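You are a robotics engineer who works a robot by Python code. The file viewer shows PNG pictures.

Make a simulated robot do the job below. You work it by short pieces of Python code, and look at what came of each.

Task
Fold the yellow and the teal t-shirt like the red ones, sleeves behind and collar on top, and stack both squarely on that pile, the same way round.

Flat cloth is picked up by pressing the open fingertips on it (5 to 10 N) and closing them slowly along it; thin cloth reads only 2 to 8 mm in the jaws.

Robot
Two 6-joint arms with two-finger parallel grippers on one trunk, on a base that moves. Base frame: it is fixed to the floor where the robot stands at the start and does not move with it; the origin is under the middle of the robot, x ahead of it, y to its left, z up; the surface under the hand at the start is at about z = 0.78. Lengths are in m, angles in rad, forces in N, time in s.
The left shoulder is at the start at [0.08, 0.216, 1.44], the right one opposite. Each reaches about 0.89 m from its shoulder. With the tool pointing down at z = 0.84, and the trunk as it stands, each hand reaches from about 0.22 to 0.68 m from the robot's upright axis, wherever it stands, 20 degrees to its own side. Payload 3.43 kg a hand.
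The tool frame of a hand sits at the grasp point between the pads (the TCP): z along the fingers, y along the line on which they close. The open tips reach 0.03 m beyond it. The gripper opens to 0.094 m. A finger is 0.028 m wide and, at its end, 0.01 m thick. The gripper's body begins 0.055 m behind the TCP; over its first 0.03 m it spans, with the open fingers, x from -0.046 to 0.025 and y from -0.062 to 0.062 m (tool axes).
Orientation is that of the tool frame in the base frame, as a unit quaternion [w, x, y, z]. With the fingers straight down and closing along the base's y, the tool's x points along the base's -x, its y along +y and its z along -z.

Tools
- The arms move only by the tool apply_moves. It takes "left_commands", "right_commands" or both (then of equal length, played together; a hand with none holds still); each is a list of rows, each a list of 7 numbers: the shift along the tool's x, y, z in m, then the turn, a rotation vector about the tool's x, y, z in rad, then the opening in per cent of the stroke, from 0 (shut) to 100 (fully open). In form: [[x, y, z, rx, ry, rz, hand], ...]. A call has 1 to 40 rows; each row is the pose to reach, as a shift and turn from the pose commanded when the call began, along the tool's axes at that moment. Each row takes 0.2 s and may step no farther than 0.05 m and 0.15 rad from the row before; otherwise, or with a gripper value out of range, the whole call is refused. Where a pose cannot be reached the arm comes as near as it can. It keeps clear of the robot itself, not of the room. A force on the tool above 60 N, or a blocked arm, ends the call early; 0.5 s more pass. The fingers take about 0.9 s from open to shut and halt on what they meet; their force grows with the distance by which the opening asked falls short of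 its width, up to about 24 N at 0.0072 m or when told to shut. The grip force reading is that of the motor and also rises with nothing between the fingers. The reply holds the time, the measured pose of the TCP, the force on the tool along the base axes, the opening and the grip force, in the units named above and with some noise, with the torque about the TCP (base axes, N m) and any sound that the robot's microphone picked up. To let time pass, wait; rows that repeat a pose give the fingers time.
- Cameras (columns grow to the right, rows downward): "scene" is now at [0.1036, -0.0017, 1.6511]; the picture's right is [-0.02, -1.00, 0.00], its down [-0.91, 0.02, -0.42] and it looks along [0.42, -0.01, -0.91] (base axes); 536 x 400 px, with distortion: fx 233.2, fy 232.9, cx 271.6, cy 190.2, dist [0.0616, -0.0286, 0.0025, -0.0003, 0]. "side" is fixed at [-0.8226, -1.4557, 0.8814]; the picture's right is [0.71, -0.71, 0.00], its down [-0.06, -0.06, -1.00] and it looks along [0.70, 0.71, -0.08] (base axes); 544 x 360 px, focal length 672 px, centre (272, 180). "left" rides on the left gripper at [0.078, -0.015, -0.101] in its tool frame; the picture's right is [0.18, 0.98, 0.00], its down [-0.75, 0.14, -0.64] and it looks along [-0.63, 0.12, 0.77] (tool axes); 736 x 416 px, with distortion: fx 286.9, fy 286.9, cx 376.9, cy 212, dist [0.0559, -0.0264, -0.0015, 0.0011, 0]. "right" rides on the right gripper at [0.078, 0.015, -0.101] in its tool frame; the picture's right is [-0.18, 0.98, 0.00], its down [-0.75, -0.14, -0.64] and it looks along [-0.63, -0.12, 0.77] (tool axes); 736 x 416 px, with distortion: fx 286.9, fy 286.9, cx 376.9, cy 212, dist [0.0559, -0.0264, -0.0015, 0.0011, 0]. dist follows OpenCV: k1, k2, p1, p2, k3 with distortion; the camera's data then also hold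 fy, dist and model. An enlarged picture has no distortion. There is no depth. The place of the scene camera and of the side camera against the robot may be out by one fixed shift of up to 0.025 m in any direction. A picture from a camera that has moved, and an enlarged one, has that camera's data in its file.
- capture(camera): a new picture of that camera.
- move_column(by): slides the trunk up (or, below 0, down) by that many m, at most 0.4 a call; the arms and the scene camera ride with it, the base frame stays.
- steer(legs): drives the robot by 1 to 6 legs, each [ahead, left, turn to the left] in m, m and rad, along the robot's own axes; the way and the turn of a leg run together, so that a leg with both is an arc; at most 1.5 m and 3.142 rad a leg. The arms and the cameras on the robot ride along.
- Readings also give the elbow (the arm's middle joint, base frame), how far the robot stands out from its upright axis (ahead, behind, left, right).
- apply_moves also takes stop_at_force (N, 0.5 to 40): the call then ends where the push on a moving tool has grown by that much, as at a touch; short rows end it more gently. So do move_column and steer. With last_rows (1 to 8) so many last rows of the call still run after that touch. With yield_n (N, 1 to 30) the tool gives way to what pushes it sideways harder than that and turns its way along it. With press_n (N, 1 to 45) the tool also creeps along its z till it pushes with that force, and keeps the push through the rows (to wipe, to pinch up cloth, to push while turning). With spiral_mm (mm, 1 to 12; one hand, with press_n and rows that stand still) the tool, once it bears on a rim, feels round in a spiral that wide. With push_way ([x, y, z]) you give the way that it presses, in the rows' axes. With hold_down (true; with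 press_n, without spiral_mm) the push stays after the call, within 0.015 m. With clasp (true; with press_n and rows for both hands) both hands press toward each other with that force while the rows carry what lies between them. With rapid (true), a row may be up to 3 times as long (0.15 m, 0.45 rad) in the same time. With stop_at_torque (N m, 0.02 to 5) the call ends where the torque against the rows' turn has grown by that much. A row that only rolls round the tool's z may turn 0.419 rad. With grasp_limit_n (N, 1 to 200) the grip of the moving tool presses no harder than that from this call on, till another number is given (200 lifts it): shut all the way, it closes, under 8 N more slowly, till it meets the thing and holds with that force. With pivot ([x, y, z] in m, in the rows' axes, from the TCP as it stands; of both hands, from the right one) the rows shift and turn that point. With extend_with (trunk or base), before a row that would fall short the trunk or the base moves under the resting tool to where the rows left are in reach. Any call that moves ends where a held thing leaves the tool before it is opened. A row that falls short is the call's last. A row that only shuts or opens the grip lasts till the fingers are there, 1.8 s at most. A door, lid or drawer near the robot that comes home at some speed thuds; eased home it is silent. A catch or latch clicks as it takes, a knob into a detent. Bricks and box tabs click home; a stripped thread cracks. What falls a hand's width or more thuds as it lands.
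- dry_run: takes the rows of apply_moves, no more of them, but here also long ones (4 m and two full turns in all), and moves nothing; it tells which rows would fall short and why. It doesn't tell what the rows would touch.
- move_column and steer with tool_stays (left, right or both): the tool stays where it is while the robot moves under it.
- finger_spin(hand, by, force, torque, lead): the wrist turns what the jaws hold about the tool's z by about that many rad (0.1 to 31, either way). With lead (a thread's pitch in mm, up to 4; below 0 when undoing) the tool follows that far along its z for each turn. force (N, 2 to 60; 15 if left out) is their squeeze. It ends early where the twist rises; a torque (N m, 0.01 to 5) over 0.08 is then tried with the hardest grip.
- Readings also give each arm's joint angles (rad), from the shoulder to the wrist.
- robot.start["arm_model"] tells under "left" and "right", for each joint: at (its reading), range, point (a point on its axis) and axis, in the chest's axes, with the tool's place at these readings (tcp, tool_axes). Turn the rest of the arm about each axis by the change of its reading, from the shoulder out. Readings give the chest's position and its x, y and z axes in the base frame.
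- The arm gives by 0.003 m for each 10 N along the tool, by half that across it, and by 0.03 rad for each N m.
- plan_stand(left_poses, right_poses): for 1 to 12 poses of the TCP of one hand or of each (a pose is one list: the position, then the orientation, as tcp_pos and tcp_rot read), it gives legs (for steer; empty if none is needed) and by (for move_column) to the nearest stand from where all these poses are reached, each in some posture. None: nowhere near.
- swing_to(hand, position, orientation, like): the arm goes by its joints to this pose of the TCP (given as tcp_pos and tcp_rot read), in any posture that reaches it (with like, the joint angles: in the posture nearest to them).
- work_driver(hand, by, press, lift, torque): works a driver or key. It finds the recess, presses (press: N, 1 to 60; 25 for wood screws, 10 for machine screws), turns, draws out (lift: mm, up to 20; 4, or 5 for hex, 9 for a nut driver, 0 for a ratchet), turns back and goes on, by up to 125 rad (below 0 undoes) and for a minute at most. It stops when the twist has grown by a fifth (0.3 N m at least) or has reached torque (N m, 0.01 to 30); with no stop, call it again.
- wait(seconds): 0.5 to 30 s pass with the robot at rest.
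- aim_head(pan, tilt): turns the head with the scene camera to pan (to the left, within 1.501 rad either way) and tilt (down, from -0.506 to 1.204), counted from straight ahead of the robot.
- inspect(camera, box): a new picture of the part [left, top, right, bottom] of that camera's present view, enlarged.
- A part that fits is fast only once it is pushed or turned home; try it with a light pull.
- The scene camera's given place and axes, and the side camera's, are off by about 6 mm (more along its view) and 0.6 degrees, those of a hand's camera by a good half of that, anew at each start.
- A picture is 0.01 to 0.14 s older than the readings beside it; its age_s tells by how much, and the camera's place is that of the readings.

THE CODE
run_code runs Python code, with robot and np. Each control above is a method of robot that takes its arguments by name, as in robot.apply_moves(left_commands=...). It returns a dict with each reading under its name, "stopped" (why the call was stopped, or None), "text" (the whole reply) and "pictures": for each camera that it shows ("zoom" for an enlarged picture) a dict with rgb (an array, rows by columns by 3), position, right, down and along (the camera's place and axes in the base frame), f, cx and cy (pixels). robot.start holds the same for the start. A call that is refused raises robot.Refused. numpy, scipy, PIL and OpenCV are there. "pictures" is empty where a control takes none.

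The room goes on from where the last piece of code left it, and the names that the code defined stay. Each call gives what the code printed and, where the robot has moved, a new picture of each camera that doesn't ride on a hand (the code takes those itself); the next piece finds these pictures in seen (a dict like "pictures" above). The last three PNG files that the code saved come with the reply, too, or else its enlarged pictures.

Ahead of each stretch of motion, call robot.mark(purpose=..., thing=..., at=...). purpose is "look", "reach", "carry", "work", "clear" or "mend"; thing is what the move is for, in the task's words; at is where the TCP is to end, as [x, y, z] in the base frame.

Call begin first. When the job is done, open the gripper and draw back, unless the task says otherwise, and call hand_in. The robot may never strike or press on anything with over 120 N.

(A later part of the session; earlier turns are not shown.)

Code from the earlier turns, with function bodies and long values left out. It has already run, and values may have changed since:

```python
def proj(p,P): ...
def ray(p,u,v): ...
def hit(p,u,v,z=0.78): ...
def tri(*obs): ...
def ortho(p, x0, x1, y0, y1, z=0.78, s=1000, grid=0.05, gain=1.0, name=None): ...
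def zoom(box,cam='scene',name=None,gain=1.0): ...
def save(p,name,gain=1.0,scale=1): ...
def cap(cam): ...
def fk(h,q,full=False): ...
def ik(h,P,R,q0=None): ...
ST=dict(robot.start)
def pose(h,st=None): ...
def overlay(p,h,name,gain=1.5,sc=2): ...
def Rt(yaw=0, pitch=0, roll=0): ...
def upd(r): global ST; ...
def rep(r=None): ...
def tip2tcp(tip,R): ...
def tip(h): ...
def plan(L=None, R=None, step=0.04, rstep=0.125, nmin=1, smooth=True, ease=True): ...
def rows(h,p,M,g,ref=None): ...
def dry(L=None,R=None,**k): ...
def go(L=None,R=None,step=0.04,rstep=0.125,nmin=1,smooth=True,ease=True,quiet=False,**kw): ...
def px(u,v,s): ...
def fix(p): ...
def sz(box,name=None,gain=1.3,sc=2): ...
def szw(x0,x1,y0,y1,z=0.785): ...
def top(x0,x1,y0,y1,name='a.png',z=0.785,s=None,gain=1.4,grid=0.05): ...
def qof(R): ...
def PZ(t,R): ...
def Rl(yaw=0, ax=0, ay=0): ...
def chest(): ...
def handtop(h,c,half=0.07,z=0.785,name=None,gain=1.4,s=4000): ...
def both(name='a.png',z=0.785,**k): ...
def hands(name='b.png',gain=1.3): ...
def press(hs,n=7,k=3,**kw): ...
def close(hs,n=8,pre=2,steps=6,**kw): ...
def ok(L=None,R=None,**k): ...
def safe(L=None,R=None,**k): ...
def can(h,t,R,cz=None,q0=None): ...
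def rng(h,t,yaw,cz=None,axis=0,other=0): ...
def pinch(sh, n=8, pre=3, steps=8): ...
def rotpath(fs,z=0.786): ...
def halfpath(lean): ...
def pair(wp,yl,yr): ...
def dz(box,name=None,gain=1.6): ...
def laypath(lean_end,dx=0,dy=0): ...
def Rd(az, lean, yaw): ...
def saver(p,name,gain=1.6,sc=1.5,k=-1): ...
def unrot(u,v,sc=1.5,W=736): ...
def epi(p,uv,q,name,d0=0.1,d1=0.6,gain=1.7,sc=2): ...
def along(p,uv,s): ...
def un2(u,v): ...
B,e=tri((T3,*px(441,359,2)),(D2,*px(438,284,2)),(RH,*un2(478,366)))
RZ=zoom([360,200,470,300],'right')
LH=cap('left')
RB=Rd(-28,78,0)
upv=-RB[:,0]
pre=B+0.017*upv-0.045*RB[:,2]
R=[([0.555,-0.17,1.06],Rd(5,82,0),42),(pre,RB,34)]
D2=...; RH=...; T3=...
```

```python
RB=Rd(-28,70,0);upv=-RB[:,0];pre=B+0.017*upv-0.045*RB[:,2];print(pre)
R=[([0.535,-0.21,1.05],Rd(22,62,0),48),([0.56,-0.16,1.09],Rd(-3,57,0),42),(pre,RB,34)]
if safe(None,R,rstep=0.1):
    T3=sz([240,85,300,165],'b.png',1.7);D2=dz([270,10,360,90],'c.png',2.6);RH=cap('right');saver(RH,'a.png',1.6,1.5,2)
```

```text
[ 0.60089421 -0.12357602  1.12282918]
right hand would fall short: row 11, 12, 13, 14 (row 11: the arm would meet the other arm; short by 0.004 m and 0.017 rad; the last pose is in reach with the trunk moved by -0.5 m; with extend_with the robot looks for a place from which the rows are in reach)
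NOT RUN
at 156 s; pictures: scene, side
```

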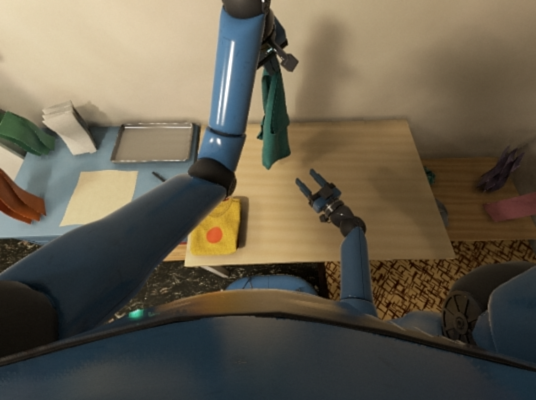

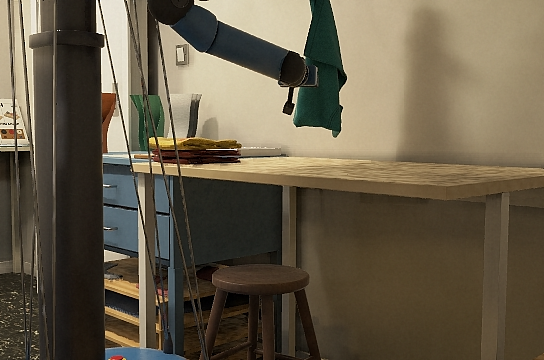

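```python
RB=Rd(22,80,0);Bp=np.array([0.653,-0.179,1.09]);pre=Bp-0.017*RB[:,0]-0.065*RB[:,2];print(pre)
L=[([0.68,-0.14,1.295],Rd(-24,28,109),0)]
R=[(pre,RB,38)]
if safe(L,R,rstep=0.1):
    upd(robot.wait(seconds=0.5))
    T3=sz([250,85,310,165],'b.png',1.7);D2=dz([280,10,370,90],'c.png',2.6);RH=cap('right');saver(RH,'a.png',1.6,1.5,2)
```

```text
[ 0.5963857  -0.20187366  1.11802886]
left [ 0.6673 -0.1341  1.3214] F [ 0.6  0.8 -1.9] w 0.0065 g 24.1 q [-0.41  0.81  0.    1.64  0.   -1.97  1.89]
right [ 0.5683 -0.2126  1.1225] F [ 2.4  1.  -0.9] w 0.0367 g 0.2 q [-0.12 -0.21  0.    1.95  0.66 -0.43 -0.66]
t 159.1 stopped None base [0.0248, -0.1027, 0.002] chest [0.0242, -0.1056, 1.505]
["left joints allow a turn about the tool's z of: [4.887, -1.047]", "right joints allow a turn about the tool's z of: [3.665, -2.269]", 'stops so far: 1']
at 160 s; pictures: scene, side, b.png, c.png, a.png
```

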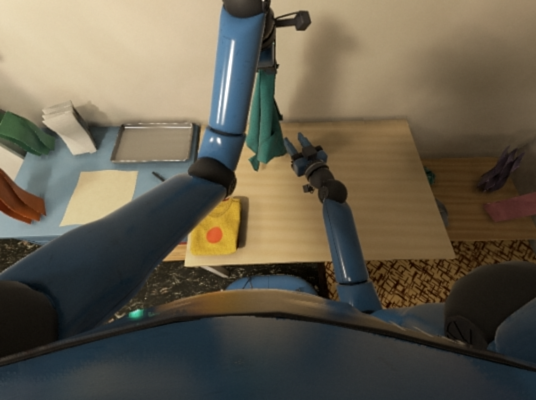

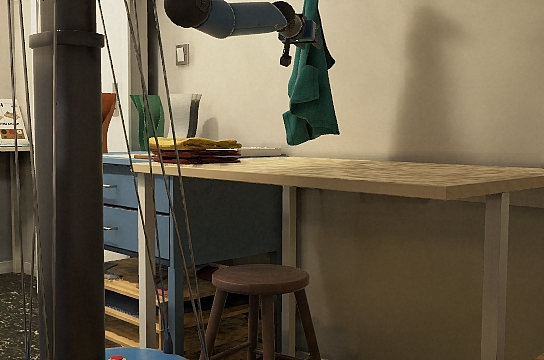

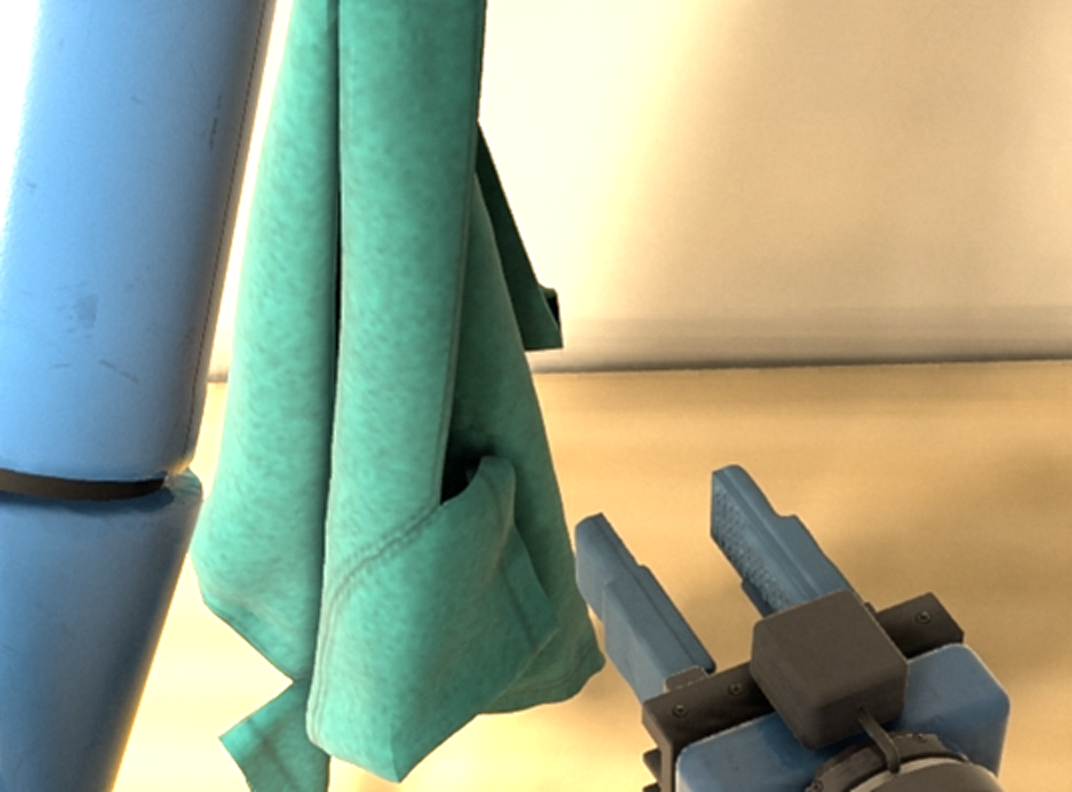

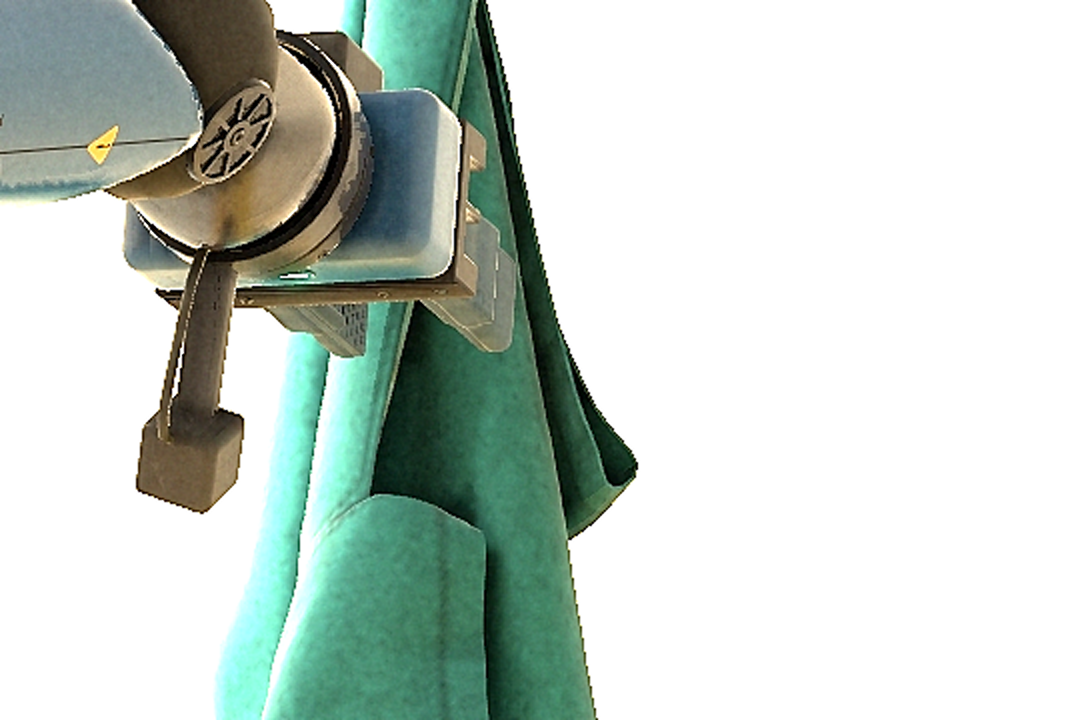

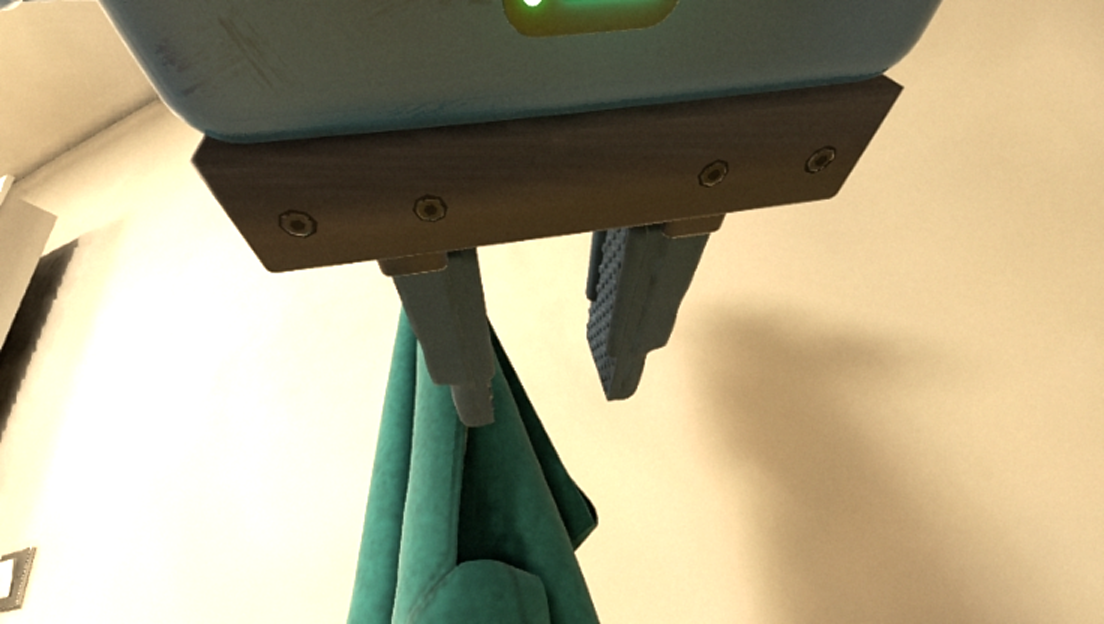

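```python
T3=sz([260,95,300,145],'b.png',2.2);D2=dz([310,40,350,80],'c.png',2.8);RZ=zoom([300,40,400,130],'right');saver(RZ,'a.png',2.2,1.5,2)
```

```text
at 160 s; pictures: b.png, c.png, a.png
```

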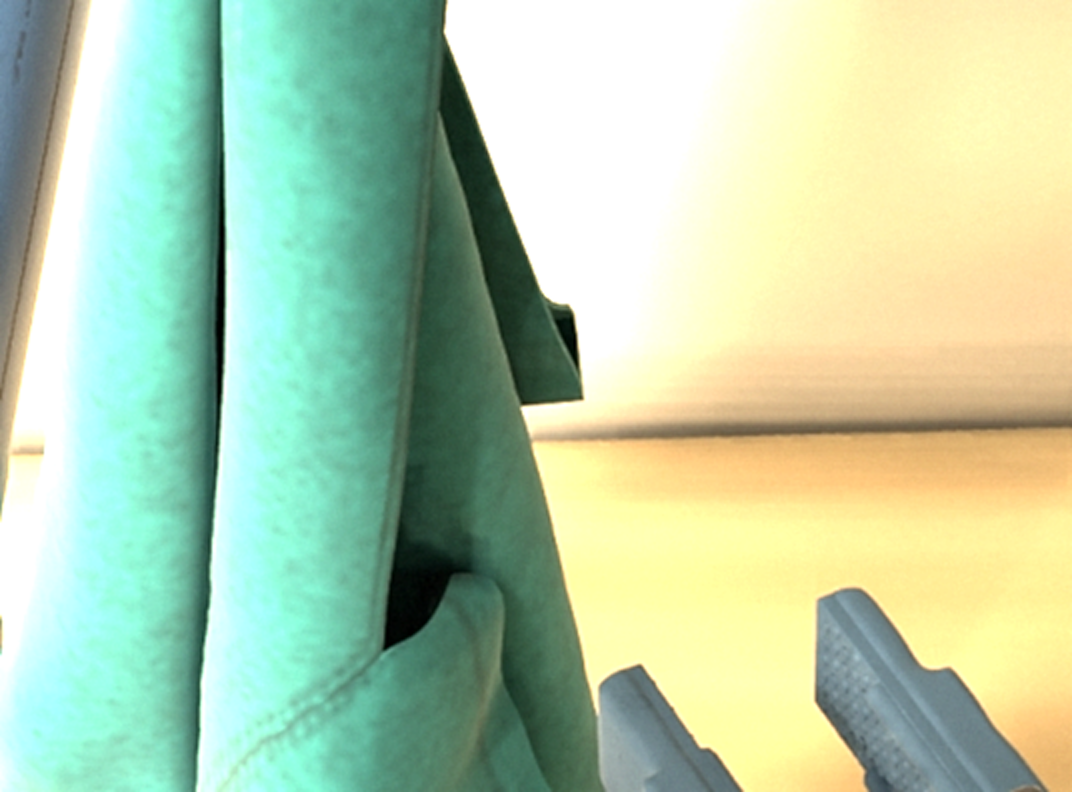

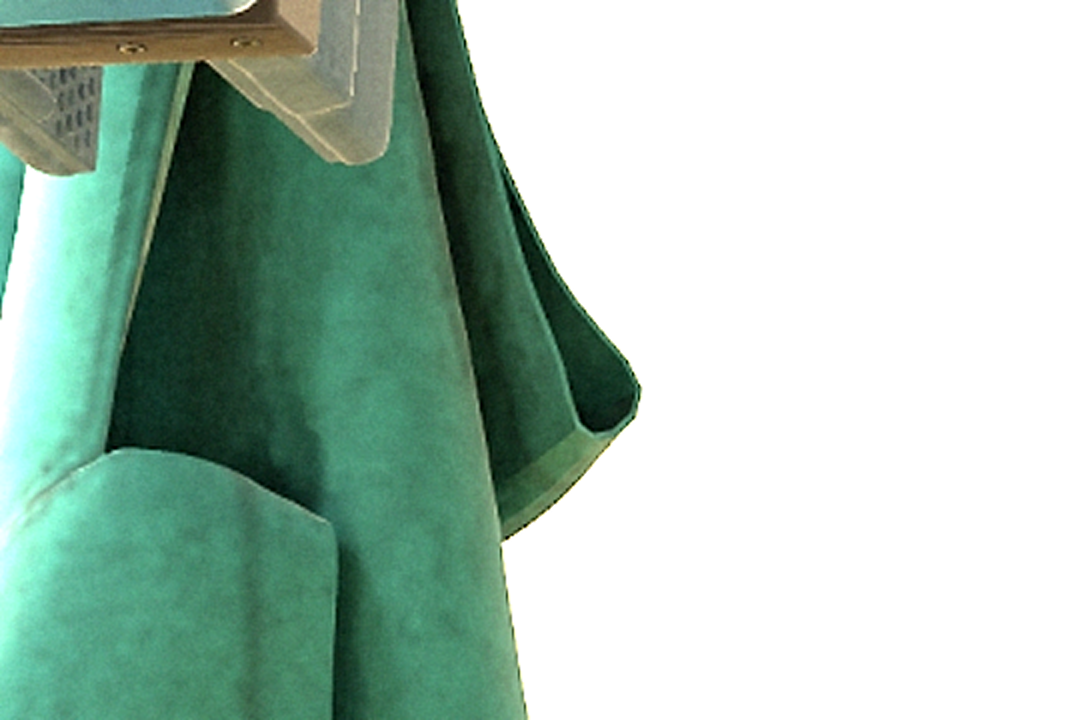

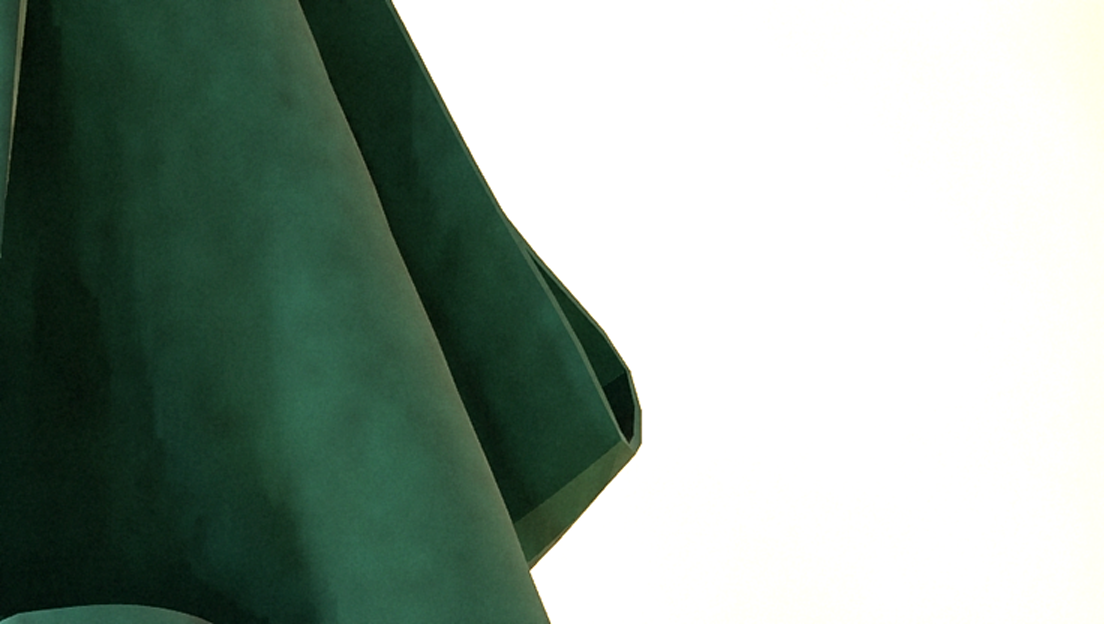

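```python
B1,e=tri((T3,*px(582,398,2)),(D2,*px(585,432,2)),(RZ,*un2(628,446)));print(B1,e)
B2,e=tri((T3,*px(572,306,2)),(D2,*px(640,385,2)),(RZ,*un2(630,372)));print(B2,e)
print(tri((T3,*px(522,405,2)),(RZ,*un2(515,525))),tri((D2,*px(500,478,2)),(RZ,*un2(515,525))))
for sh in ([0,0,0],[-0.06,0,0],[-0.1,0,0]):
  for az in(50,65,80,95):
    print(sh,az,[ (l,round(ik('right',tip2tcp(B1+sh,Rd(az,l,0))-chest()[0],Rd(az,l,0),ST['right_joint angles'])[1],3)) for l in(60,70,80)])
```

```text
[ 0.70995295 -0.18071689  1.07015619] [array([1.3, 2.1]), array([ 6.5, -3.1]), array([11.9, -6.2])]
[ 0.72744792 -0.17861629  1.07896344] [array([0.7, 3.5]), array([ 8.7, -2.8]), array([13.2, -2.9])]
(array([ 0.71369815, -0.16713172,  1.06538951]), [array([ 0., -0.]), array([ 0. , -0.2])]) (array([ 0.69703343, -0.171595  ,  1.06335288]), [array([ 1.5, -5.7]), array([ -0.3, -14.1])])
[0, 0, 0] 50 [(60, np.float64(0.0)), (70, np.float64(0.0)), (80, np.float64(0.0))]
[0, 0, 0] 65 [(60, np.float64(0.0)), (70, np.float64(0.0)), (80, np.float64(0.0))]
[0, 0, 0] 80 [(60, np.float64(0.0)), (70, np.float64(0.0)), (80, np.float64(0.008))]
[0, 0, 0] 95 [(60, np.float64(0.013)), (70, np.float64(0.027)), (80, np.float64(0.043))]
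[-0.06, 0, 0] 50 [(60, np.float64(0.0)), (70, np.float64(0.0)), (80, np.float64(0.0))]
[-0.06, 0, 0] 65 [(60, np.float64(0.0)), (70, np.float64(0.0)), (80, np.float64(0.0))]
[-0.06, 0, 0] 80 [(60, np.float64(0.0)), (70, np.float64(0.0)), (80, np.float64(0.0))]
[-0.06, 0, 0] 95 [(60, np.float64(0.0)), (70, np.float64(0.0)), (80, np.float64(0.008))]
[-0.1, 0, 0] 50 [(60, np.float64(0.0)), (70, np.float64(0.0)), (80, np.float64(0.0))]
[-0.1, 0, 0] 65 [(60, np.float64(0.0)), (70, np.float64(0.0)), (80, np.float64(0.0))]
[-0.1, 0, 0] 80 [(60, np.float64(0.0)), (70, np.float64(0.0)), (80, np.float64(0.0))]
[-0.1, 0, 0] 95 [(60, np.float64(0.0)), (70, np.float64(0.0)), (80, np.float64(0.0))]
at 160 s; pictures: none, as the robot has not moved
```

```python
B=(B1+B2)/2;RB=Rd(70,66,0);pre=B-0.017*RB[:,0]-0.04*RB[:,2];print(pre)
R=[([0.645,-0.235,1.115],Rd(46,70,0),40),(pre,RB,40)]
if safe(None,R,rstep=0.11):
    T3=sz([260,85,320,155],'b.png',1.9);D2=dz([300,25,380,85],'c.png',2.6);RZ=zoom([300,60,480,220],'right');saver(RZ,'a.png',2.2,1.5,2)
```

```text
[ 0.70856731 -0.20750714  1.10635955]
left [ 0.667  -0.1343  1.3216] F [ 0.8  0.3 -1.3] w 0.0065 g 23.9 q [-0.41  0.81  0.    1.64  0.01 -1.97  1.89]
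right [ 0.6991 -0.233   1.1187] F [ 1.   2.3 -0.3] w 0.0367 g 0.0 q [ 0.16  0.54  0.    1.1   1.14 -1.43 -1.42]
t 162.6 stopped None base [0.0248, -0.1027, 0.002] chest [0.0239, -0.1057, 1.505]
["right joints allow a turn about the tool's z of: [4.363, -1.571]", 'stops so far: 1']
at 163 s; pictures: scene, side, b.png, c.png, a.png
```

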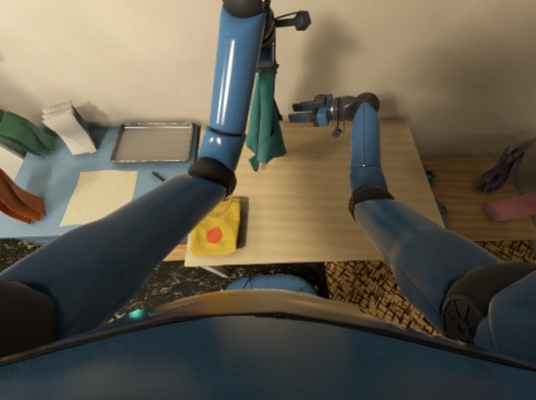

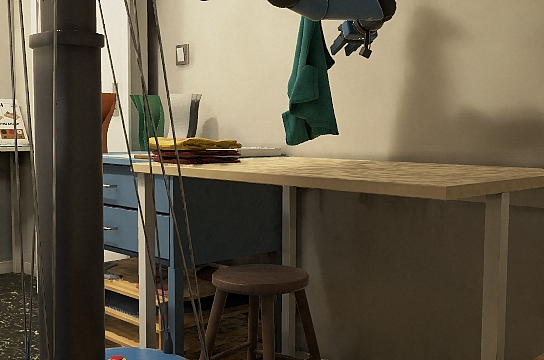

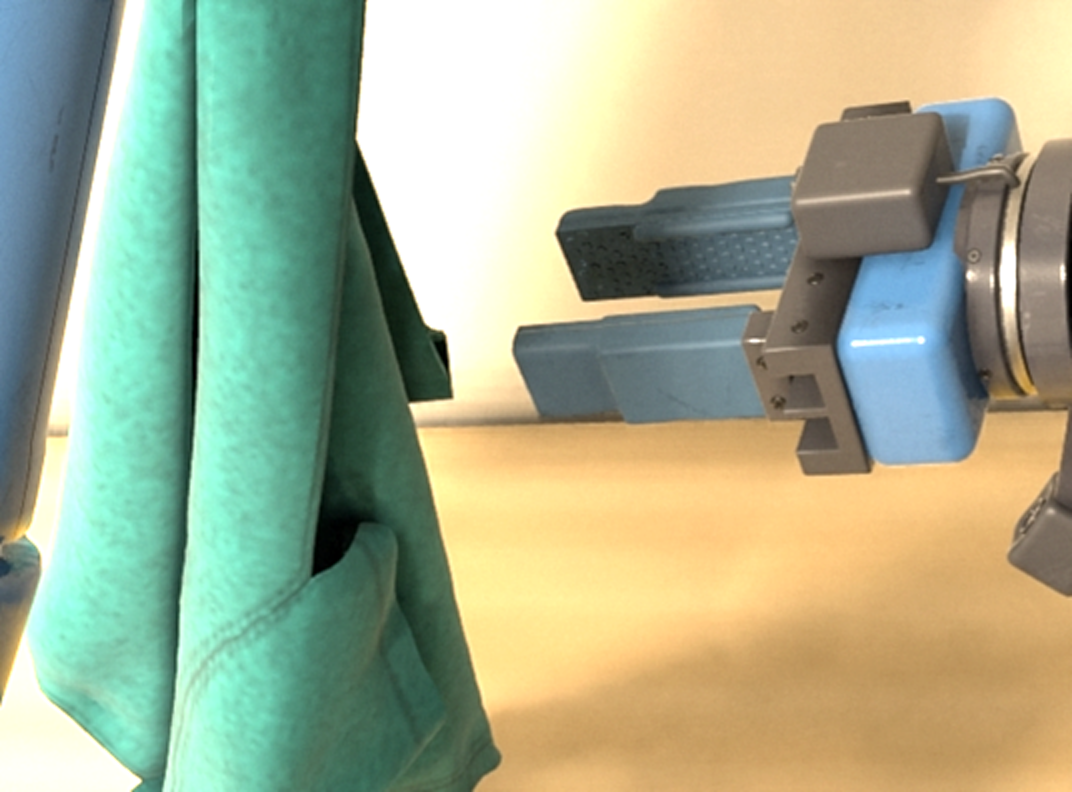

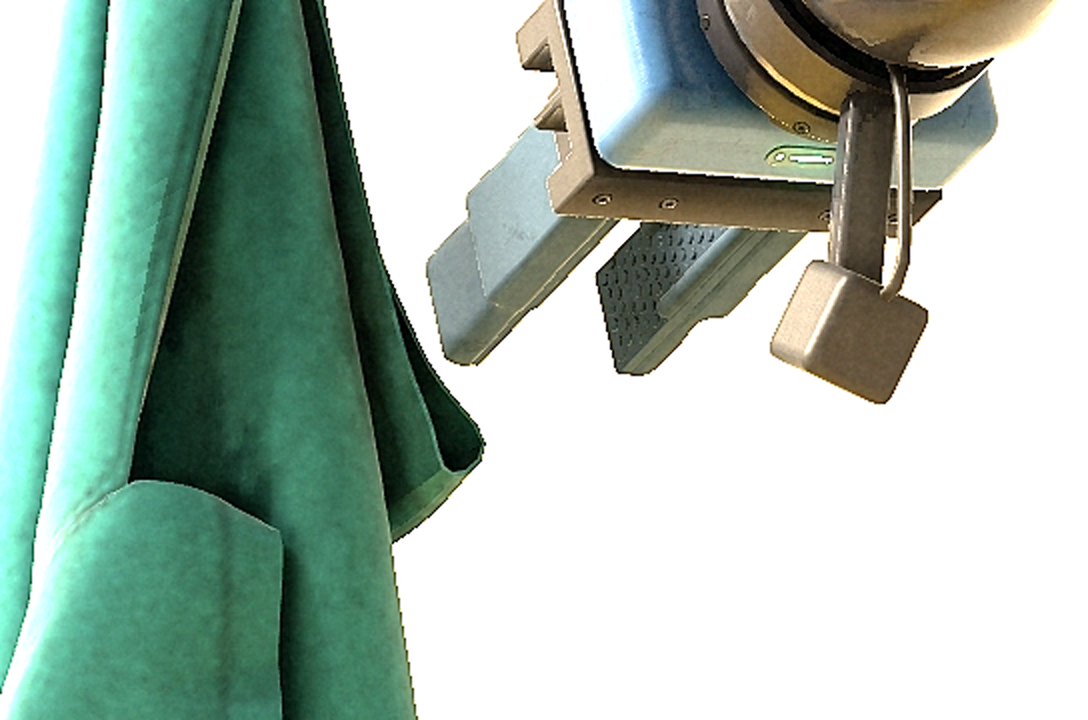

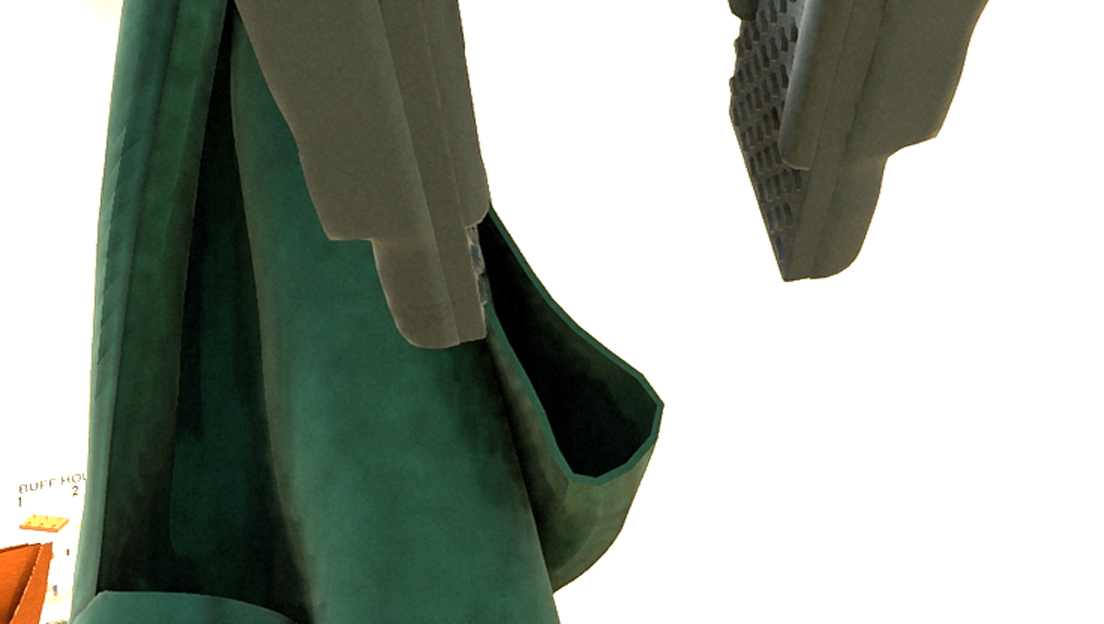

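```python
P,R_=pose('right');t=tip('right')
for a,b,c in[((572,478),(452,398),(445,470)),((662,405),(445,332),(484,440)),((490,305),(425,330),(415,350))]:
    X,e=tri((RZ,*un2(*a)),(T3,*px(*b,2)),(D2,*px(*c,2)));print(np.round(X,4),e,np.round(R_.T@(X-t),4))
w=ST['right_gripper_width']/2
print(proj(D2,t+R_@[0.014,-w,0])*2,proj(D2,t+R_@[0.014,w,0])*2,proj(T3,t+R_@[0.014,w+.01,0])*2,proj(T3,t+R_@[0.014,-w,0])*2)
```

```text
[ 0.71   -0.178   1.0697] [array([ 1.7, -2.4]), array([-1.7,  1.2]), array([ 3.3, -1.6])] [0.0224 0.0086 0.0405]
[ 0.7279 -0.1759  1.0779] [array([1.5, 2.1]), array([-2.2,  2.6]), array([ 4.3, -0.8])] [ 0.0116 -0.0075  0.0446]
[ 0.7075 -0.1686  1.0987] [array([-8.6,  8.7]), array([-1.6,  5.5]), array([ 0.6, -0.8])] [-0.0073  0.0143  0.036 ]
[618.94795749 358.04188088] [486.76823636 350.84684273] [539.22137495 421.66160224] [583.58350593 307.49786253]
at 163 s; pictures: none, as the robot has not moved
```

```python
R=[(t+R_@[0.003,0.002,0.035],RB,38),(t+R_@[0.003,0.005,0.063],RB,36)]
if safe(None,R,step=0.02,quiet=True):
    go(None,[(t+R_@[0.003,0.005,0.063],RB,0)],nmin=1)
    T3=sz([260,85,320,155],'b.png',1.9);D2=dz([300,25,380,85],'c.png',2.6);RZ=zoom([300,60,480,220],'right');saver(RZ,'a.png',2.6,1.5,2)
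```

```text
left [ 0.6674 -0.1343  1.3214] F [ 0.3  0.9 -1.5] w 0.0065 g 24.0 q [-0.41  0.81  0.    1.64  0.   -1.97  1.89]
right [ 0.7138 -0.1794  1.0908] F [ 1.1  2.2 -0.5] w 0.0012 g 24.1 q [ 0.06  0.58  0.    0.95  1.15 -1.29 -1.49]
t 165.3 stopped None base [0.0248, -0.1027, 0.002] chest [0.0244, -0.1057, 1.505]
["right joints allow a turn about the tool's z of: [4.363, -1.396]", 'stops so far: 1']
at 168 s; pictures: scene, side, b.png, c.png, a.png
```

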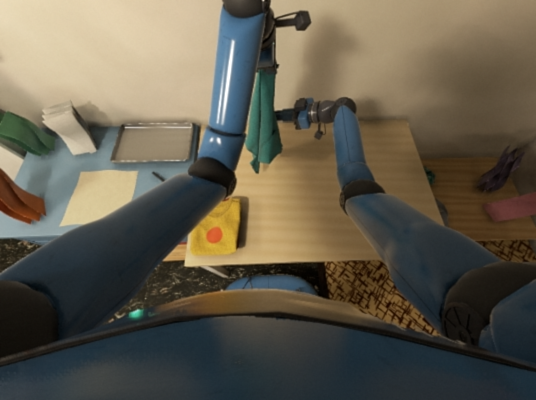

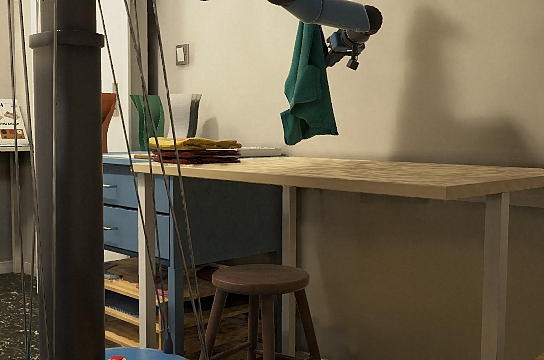

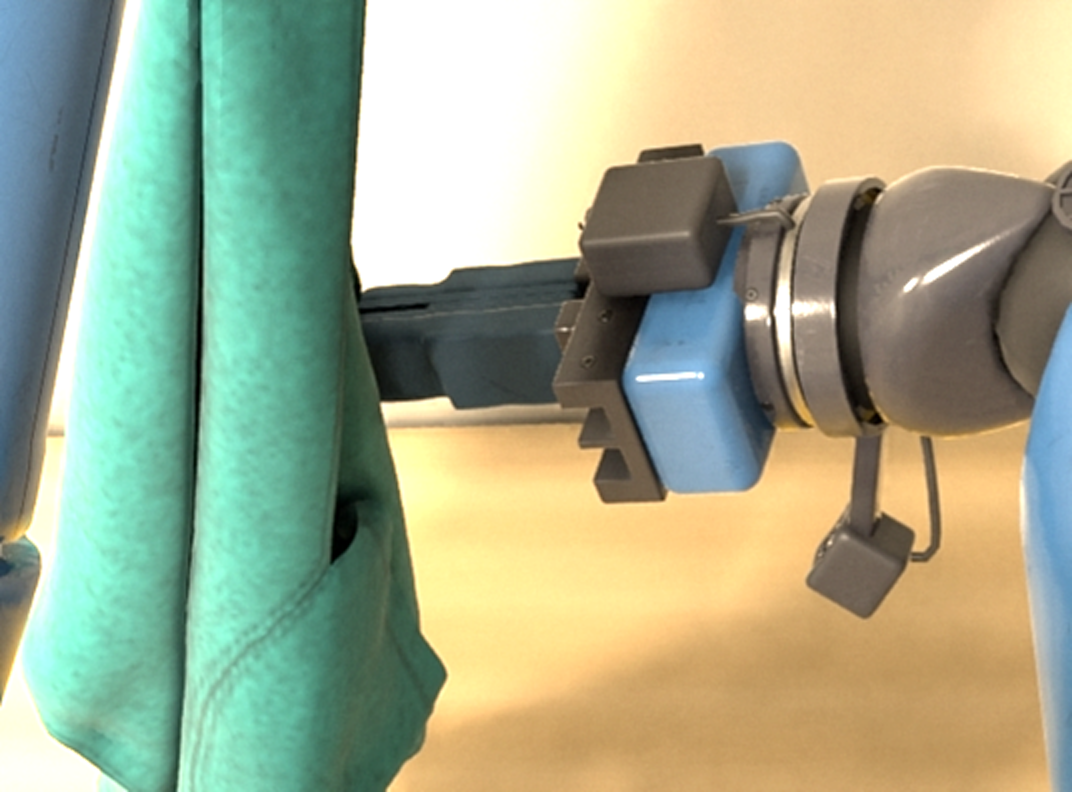

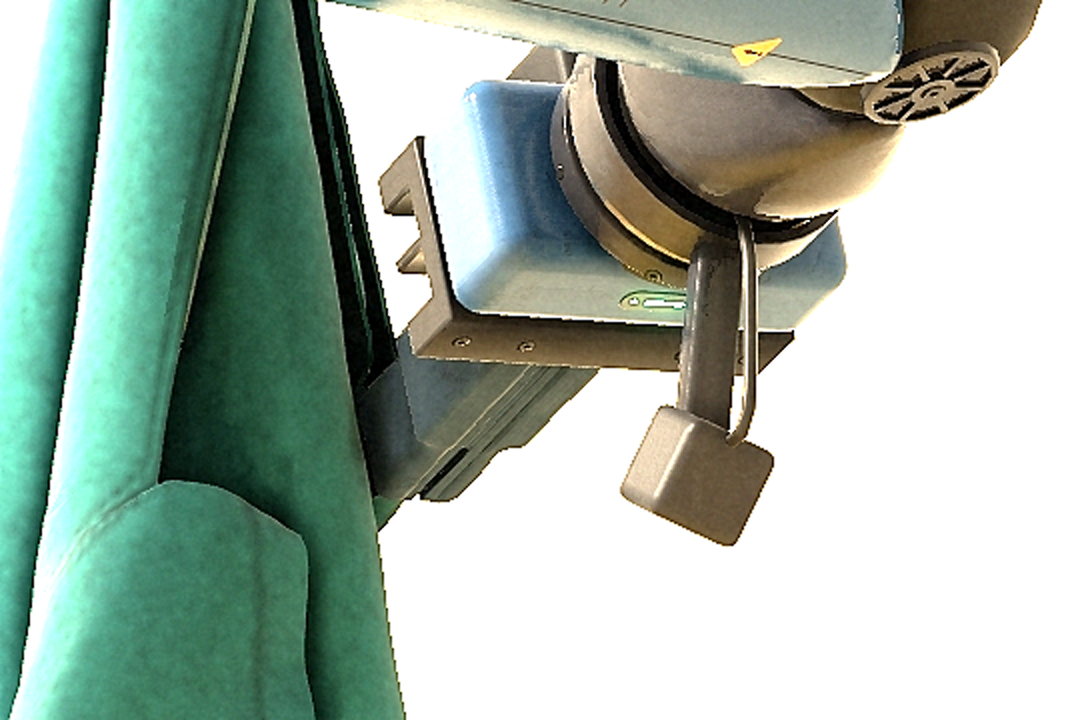

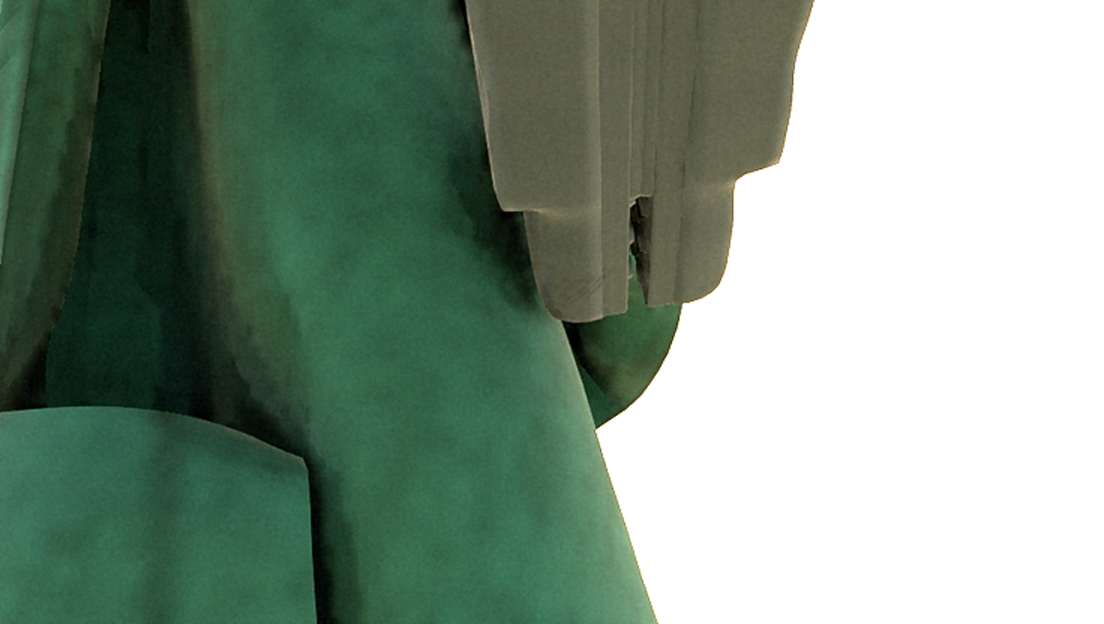

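```python
robot.mark(purpose='work',thing='teal t-shirt',at=[0.60,-0.37,1.33])
L=[([0.68,-0.135,1.295],Rd(-24,28,50),0),([0.66,-0.135,1.305],Rd(-24,36,-20),0),([0.63,-0.135,1.31],Rd(-15,52,-90),0)]
R=[([0.70,-0.255,1.14],Rd(58,66,20),0),([0.665,-0.33,1.23],Rd(38,62,55),0),([0.63,-0.365,1.31],Rd(15,52,90),0)]
if safe(L,R,rstep=0.12):
    T3=sz([230,40,400,190],'b.png',1.7);D2=dz([250,0,420,150],'c.png',2.6);hands('a.png',1.8)
```

```text
left hand would fall short: row 27, 28, 29 (row 27: joint 5 at its end (1 is at the shoulder); short by 0.004 m and 4.468 rad; another posture of the arm reaches the last pose; with extend_with the robot looks for a place from which the rows are in reach)
NOT RUN
at 169 s; pictures: scene, side
```

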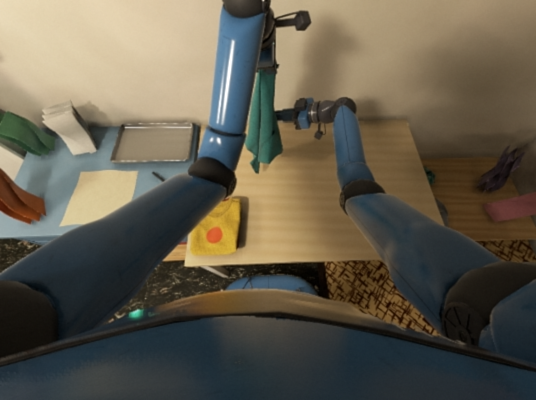

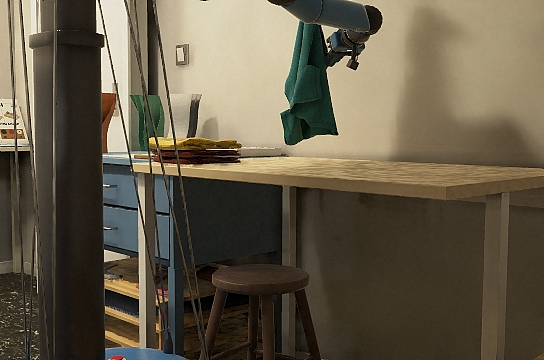

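```python
if safe(L[:2],R[:2],rstep=0.12):
    if ST['right_gripper_width']>0.0007: safe(L[2:],R[2:],rstep=0.12)
    T3=sz([230,40,400,190],'b.png',1.7);D2=dz([250,0,420,150],'c.png',2.6);hands('a.png',1.8)
```

```text
left [ 0.6433 -0.1281  1.3292] F [ 0.6  0.9 -2. ] w 0.0065 g 24.3 q [-0.42  0.7   0.    1.86  0.   -1.92 -0.36]
right [ 0.6436 -0.3452  1.2444] F [ 2.1  1.3 -1.7] w 0.0012 g 23.9 q [ 0.33  0.31  0.    1.93  0.83 -1.48 -1.68]
t 176.2 stopped None base [0.0248, -0.1027, 0.002] chest [0.024, -0.1054, 1.505]
["left joints allow a turn about the tool's z of: [2.618, -3.316]", "right joints allow a turn about the tool's z of: [4.538, -1.222]", 'stops so far: 1']
left [ 0.6066 -0.1291  1.3282] F [ 0.8  1.1 -1.8] w 0.0067 g 24.0 q [-0.52  0.49  0.    2.11 -0.2  -1.7  -1.43]
right [ 0.6072 -0.3717  1.3287] F [ 2.   1.8 -1.6] w 0.0012 g 24.3 q [ 0.26  0.42  0.    2.25  0.42 -1.81 -1.81]
t 179.3 stopped None base [0.0248, -0.1027, 0.002] chest [0.024, -0.1056, 1.505]
["left joints allow a turn about the tool's z of: [1.571, -4.363]", "right joints allow a turn about the tool's z of: [4.712, -1.047]", 'stops so far: 1']
at 182 s; pictures: scene, side, b.png, c.png, a.png
```

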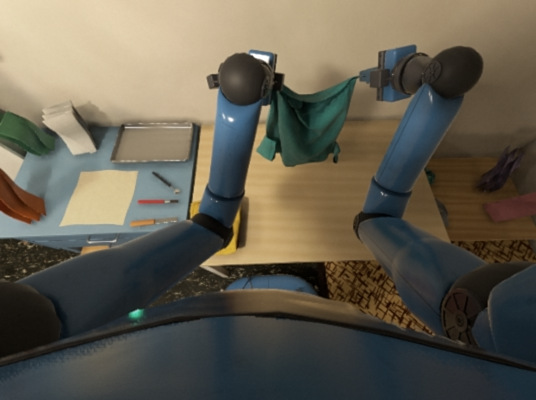

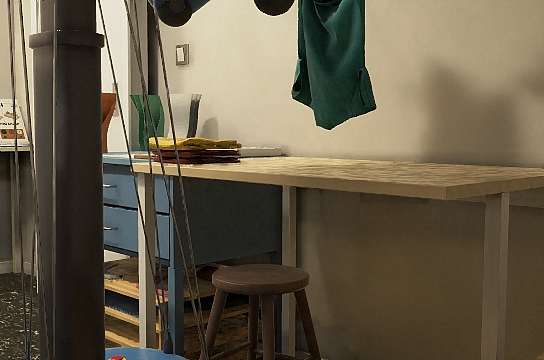

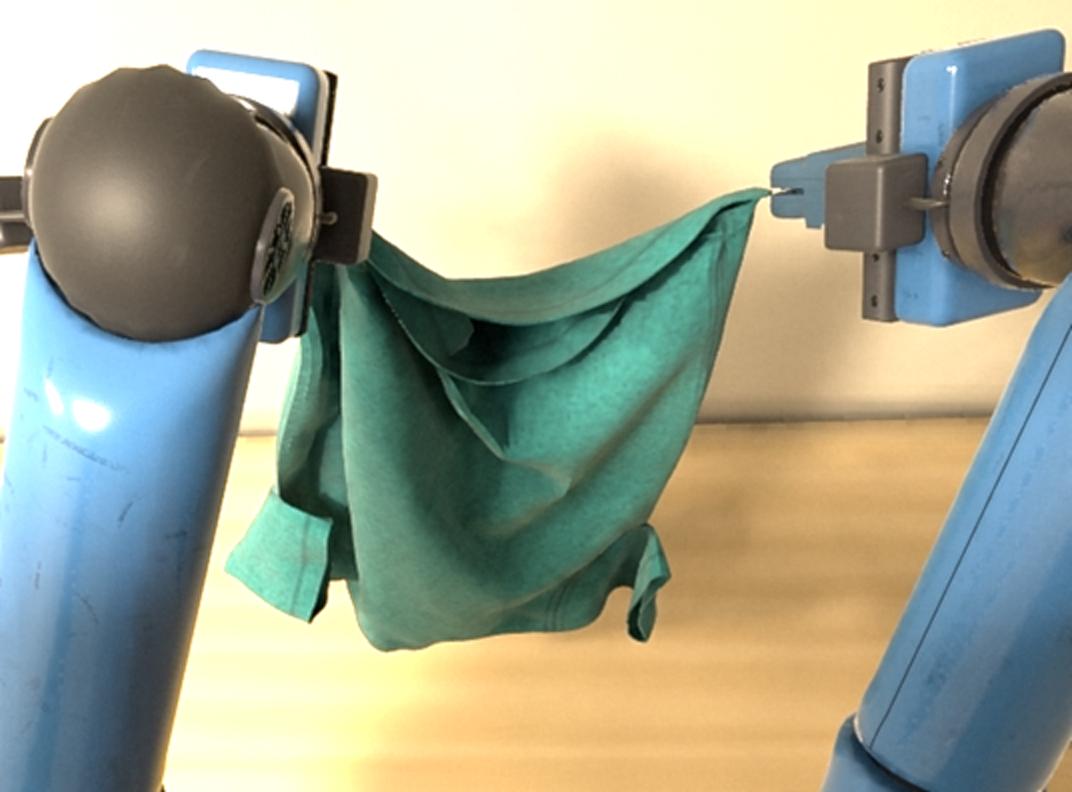

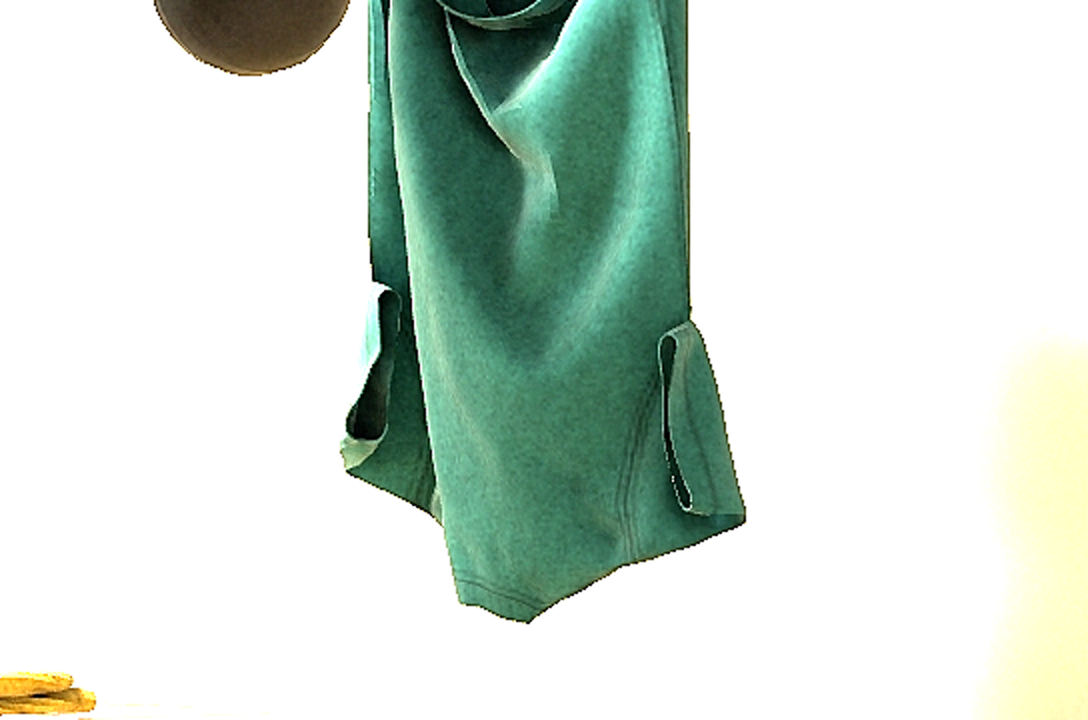

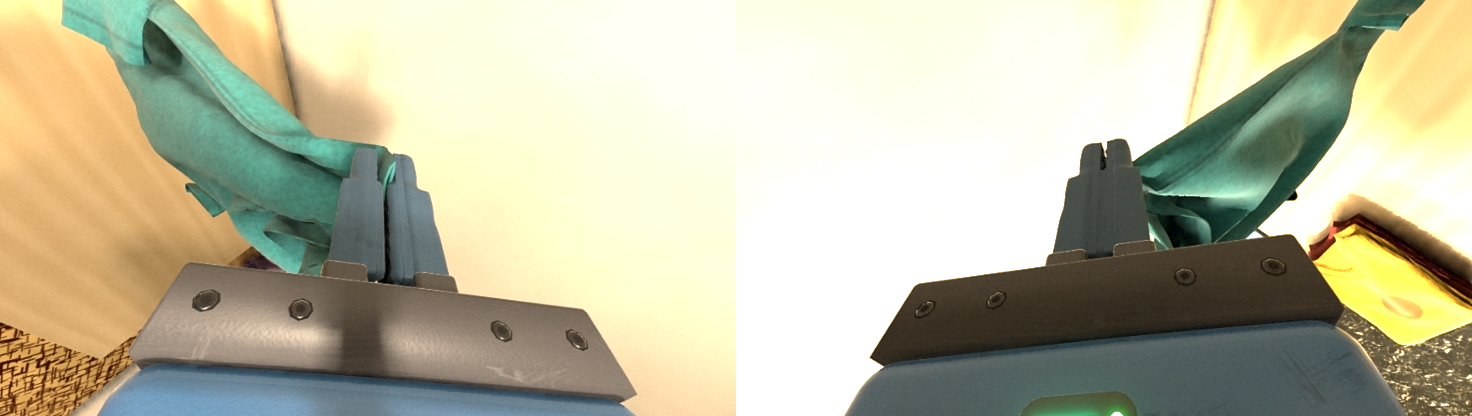

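```python
L=[([0.61,-0.14,1.30],Rd(-8,52,-90),0)]
R=[([0.61,-0.415,1.30],Rd(8,52,90),0)]
if safe(L,R,step=0.015):
    T3=sz([240,50,410,200],'b.png',1.7);D2=dz([270,0,440,150],'c.png',2.6);hands('a.png',1.8)
```

```text
left [ 0.5868 -0.137   1.3189] F [ 1.4  1.1 -1.8] w 0.0067 g 24.0 q [-0.6   0.46  0.    2.13 -0.36 -1.72 -1.33]
right [ 0.5862 -0.4188  1.3178] F [4.  3.8 1.2] w 0.0012 g 24.3 q [ 0.36  0.37  0.    2.29  0.4  -1.8  -1.8 ]
t 186.3 stopped None base [0.0248, -0.1027, 0.002] chest [0.0239, -0.106, 1.505]
["left joints allow a turn about the tool's z of: [1.571, -4.189]", "right joints allow a turn about the tool's z of: [4.712, -1.222]", 'stops so far: 1']
at 189 s; pictures: scene, side, b.png, c.png, a.png
```

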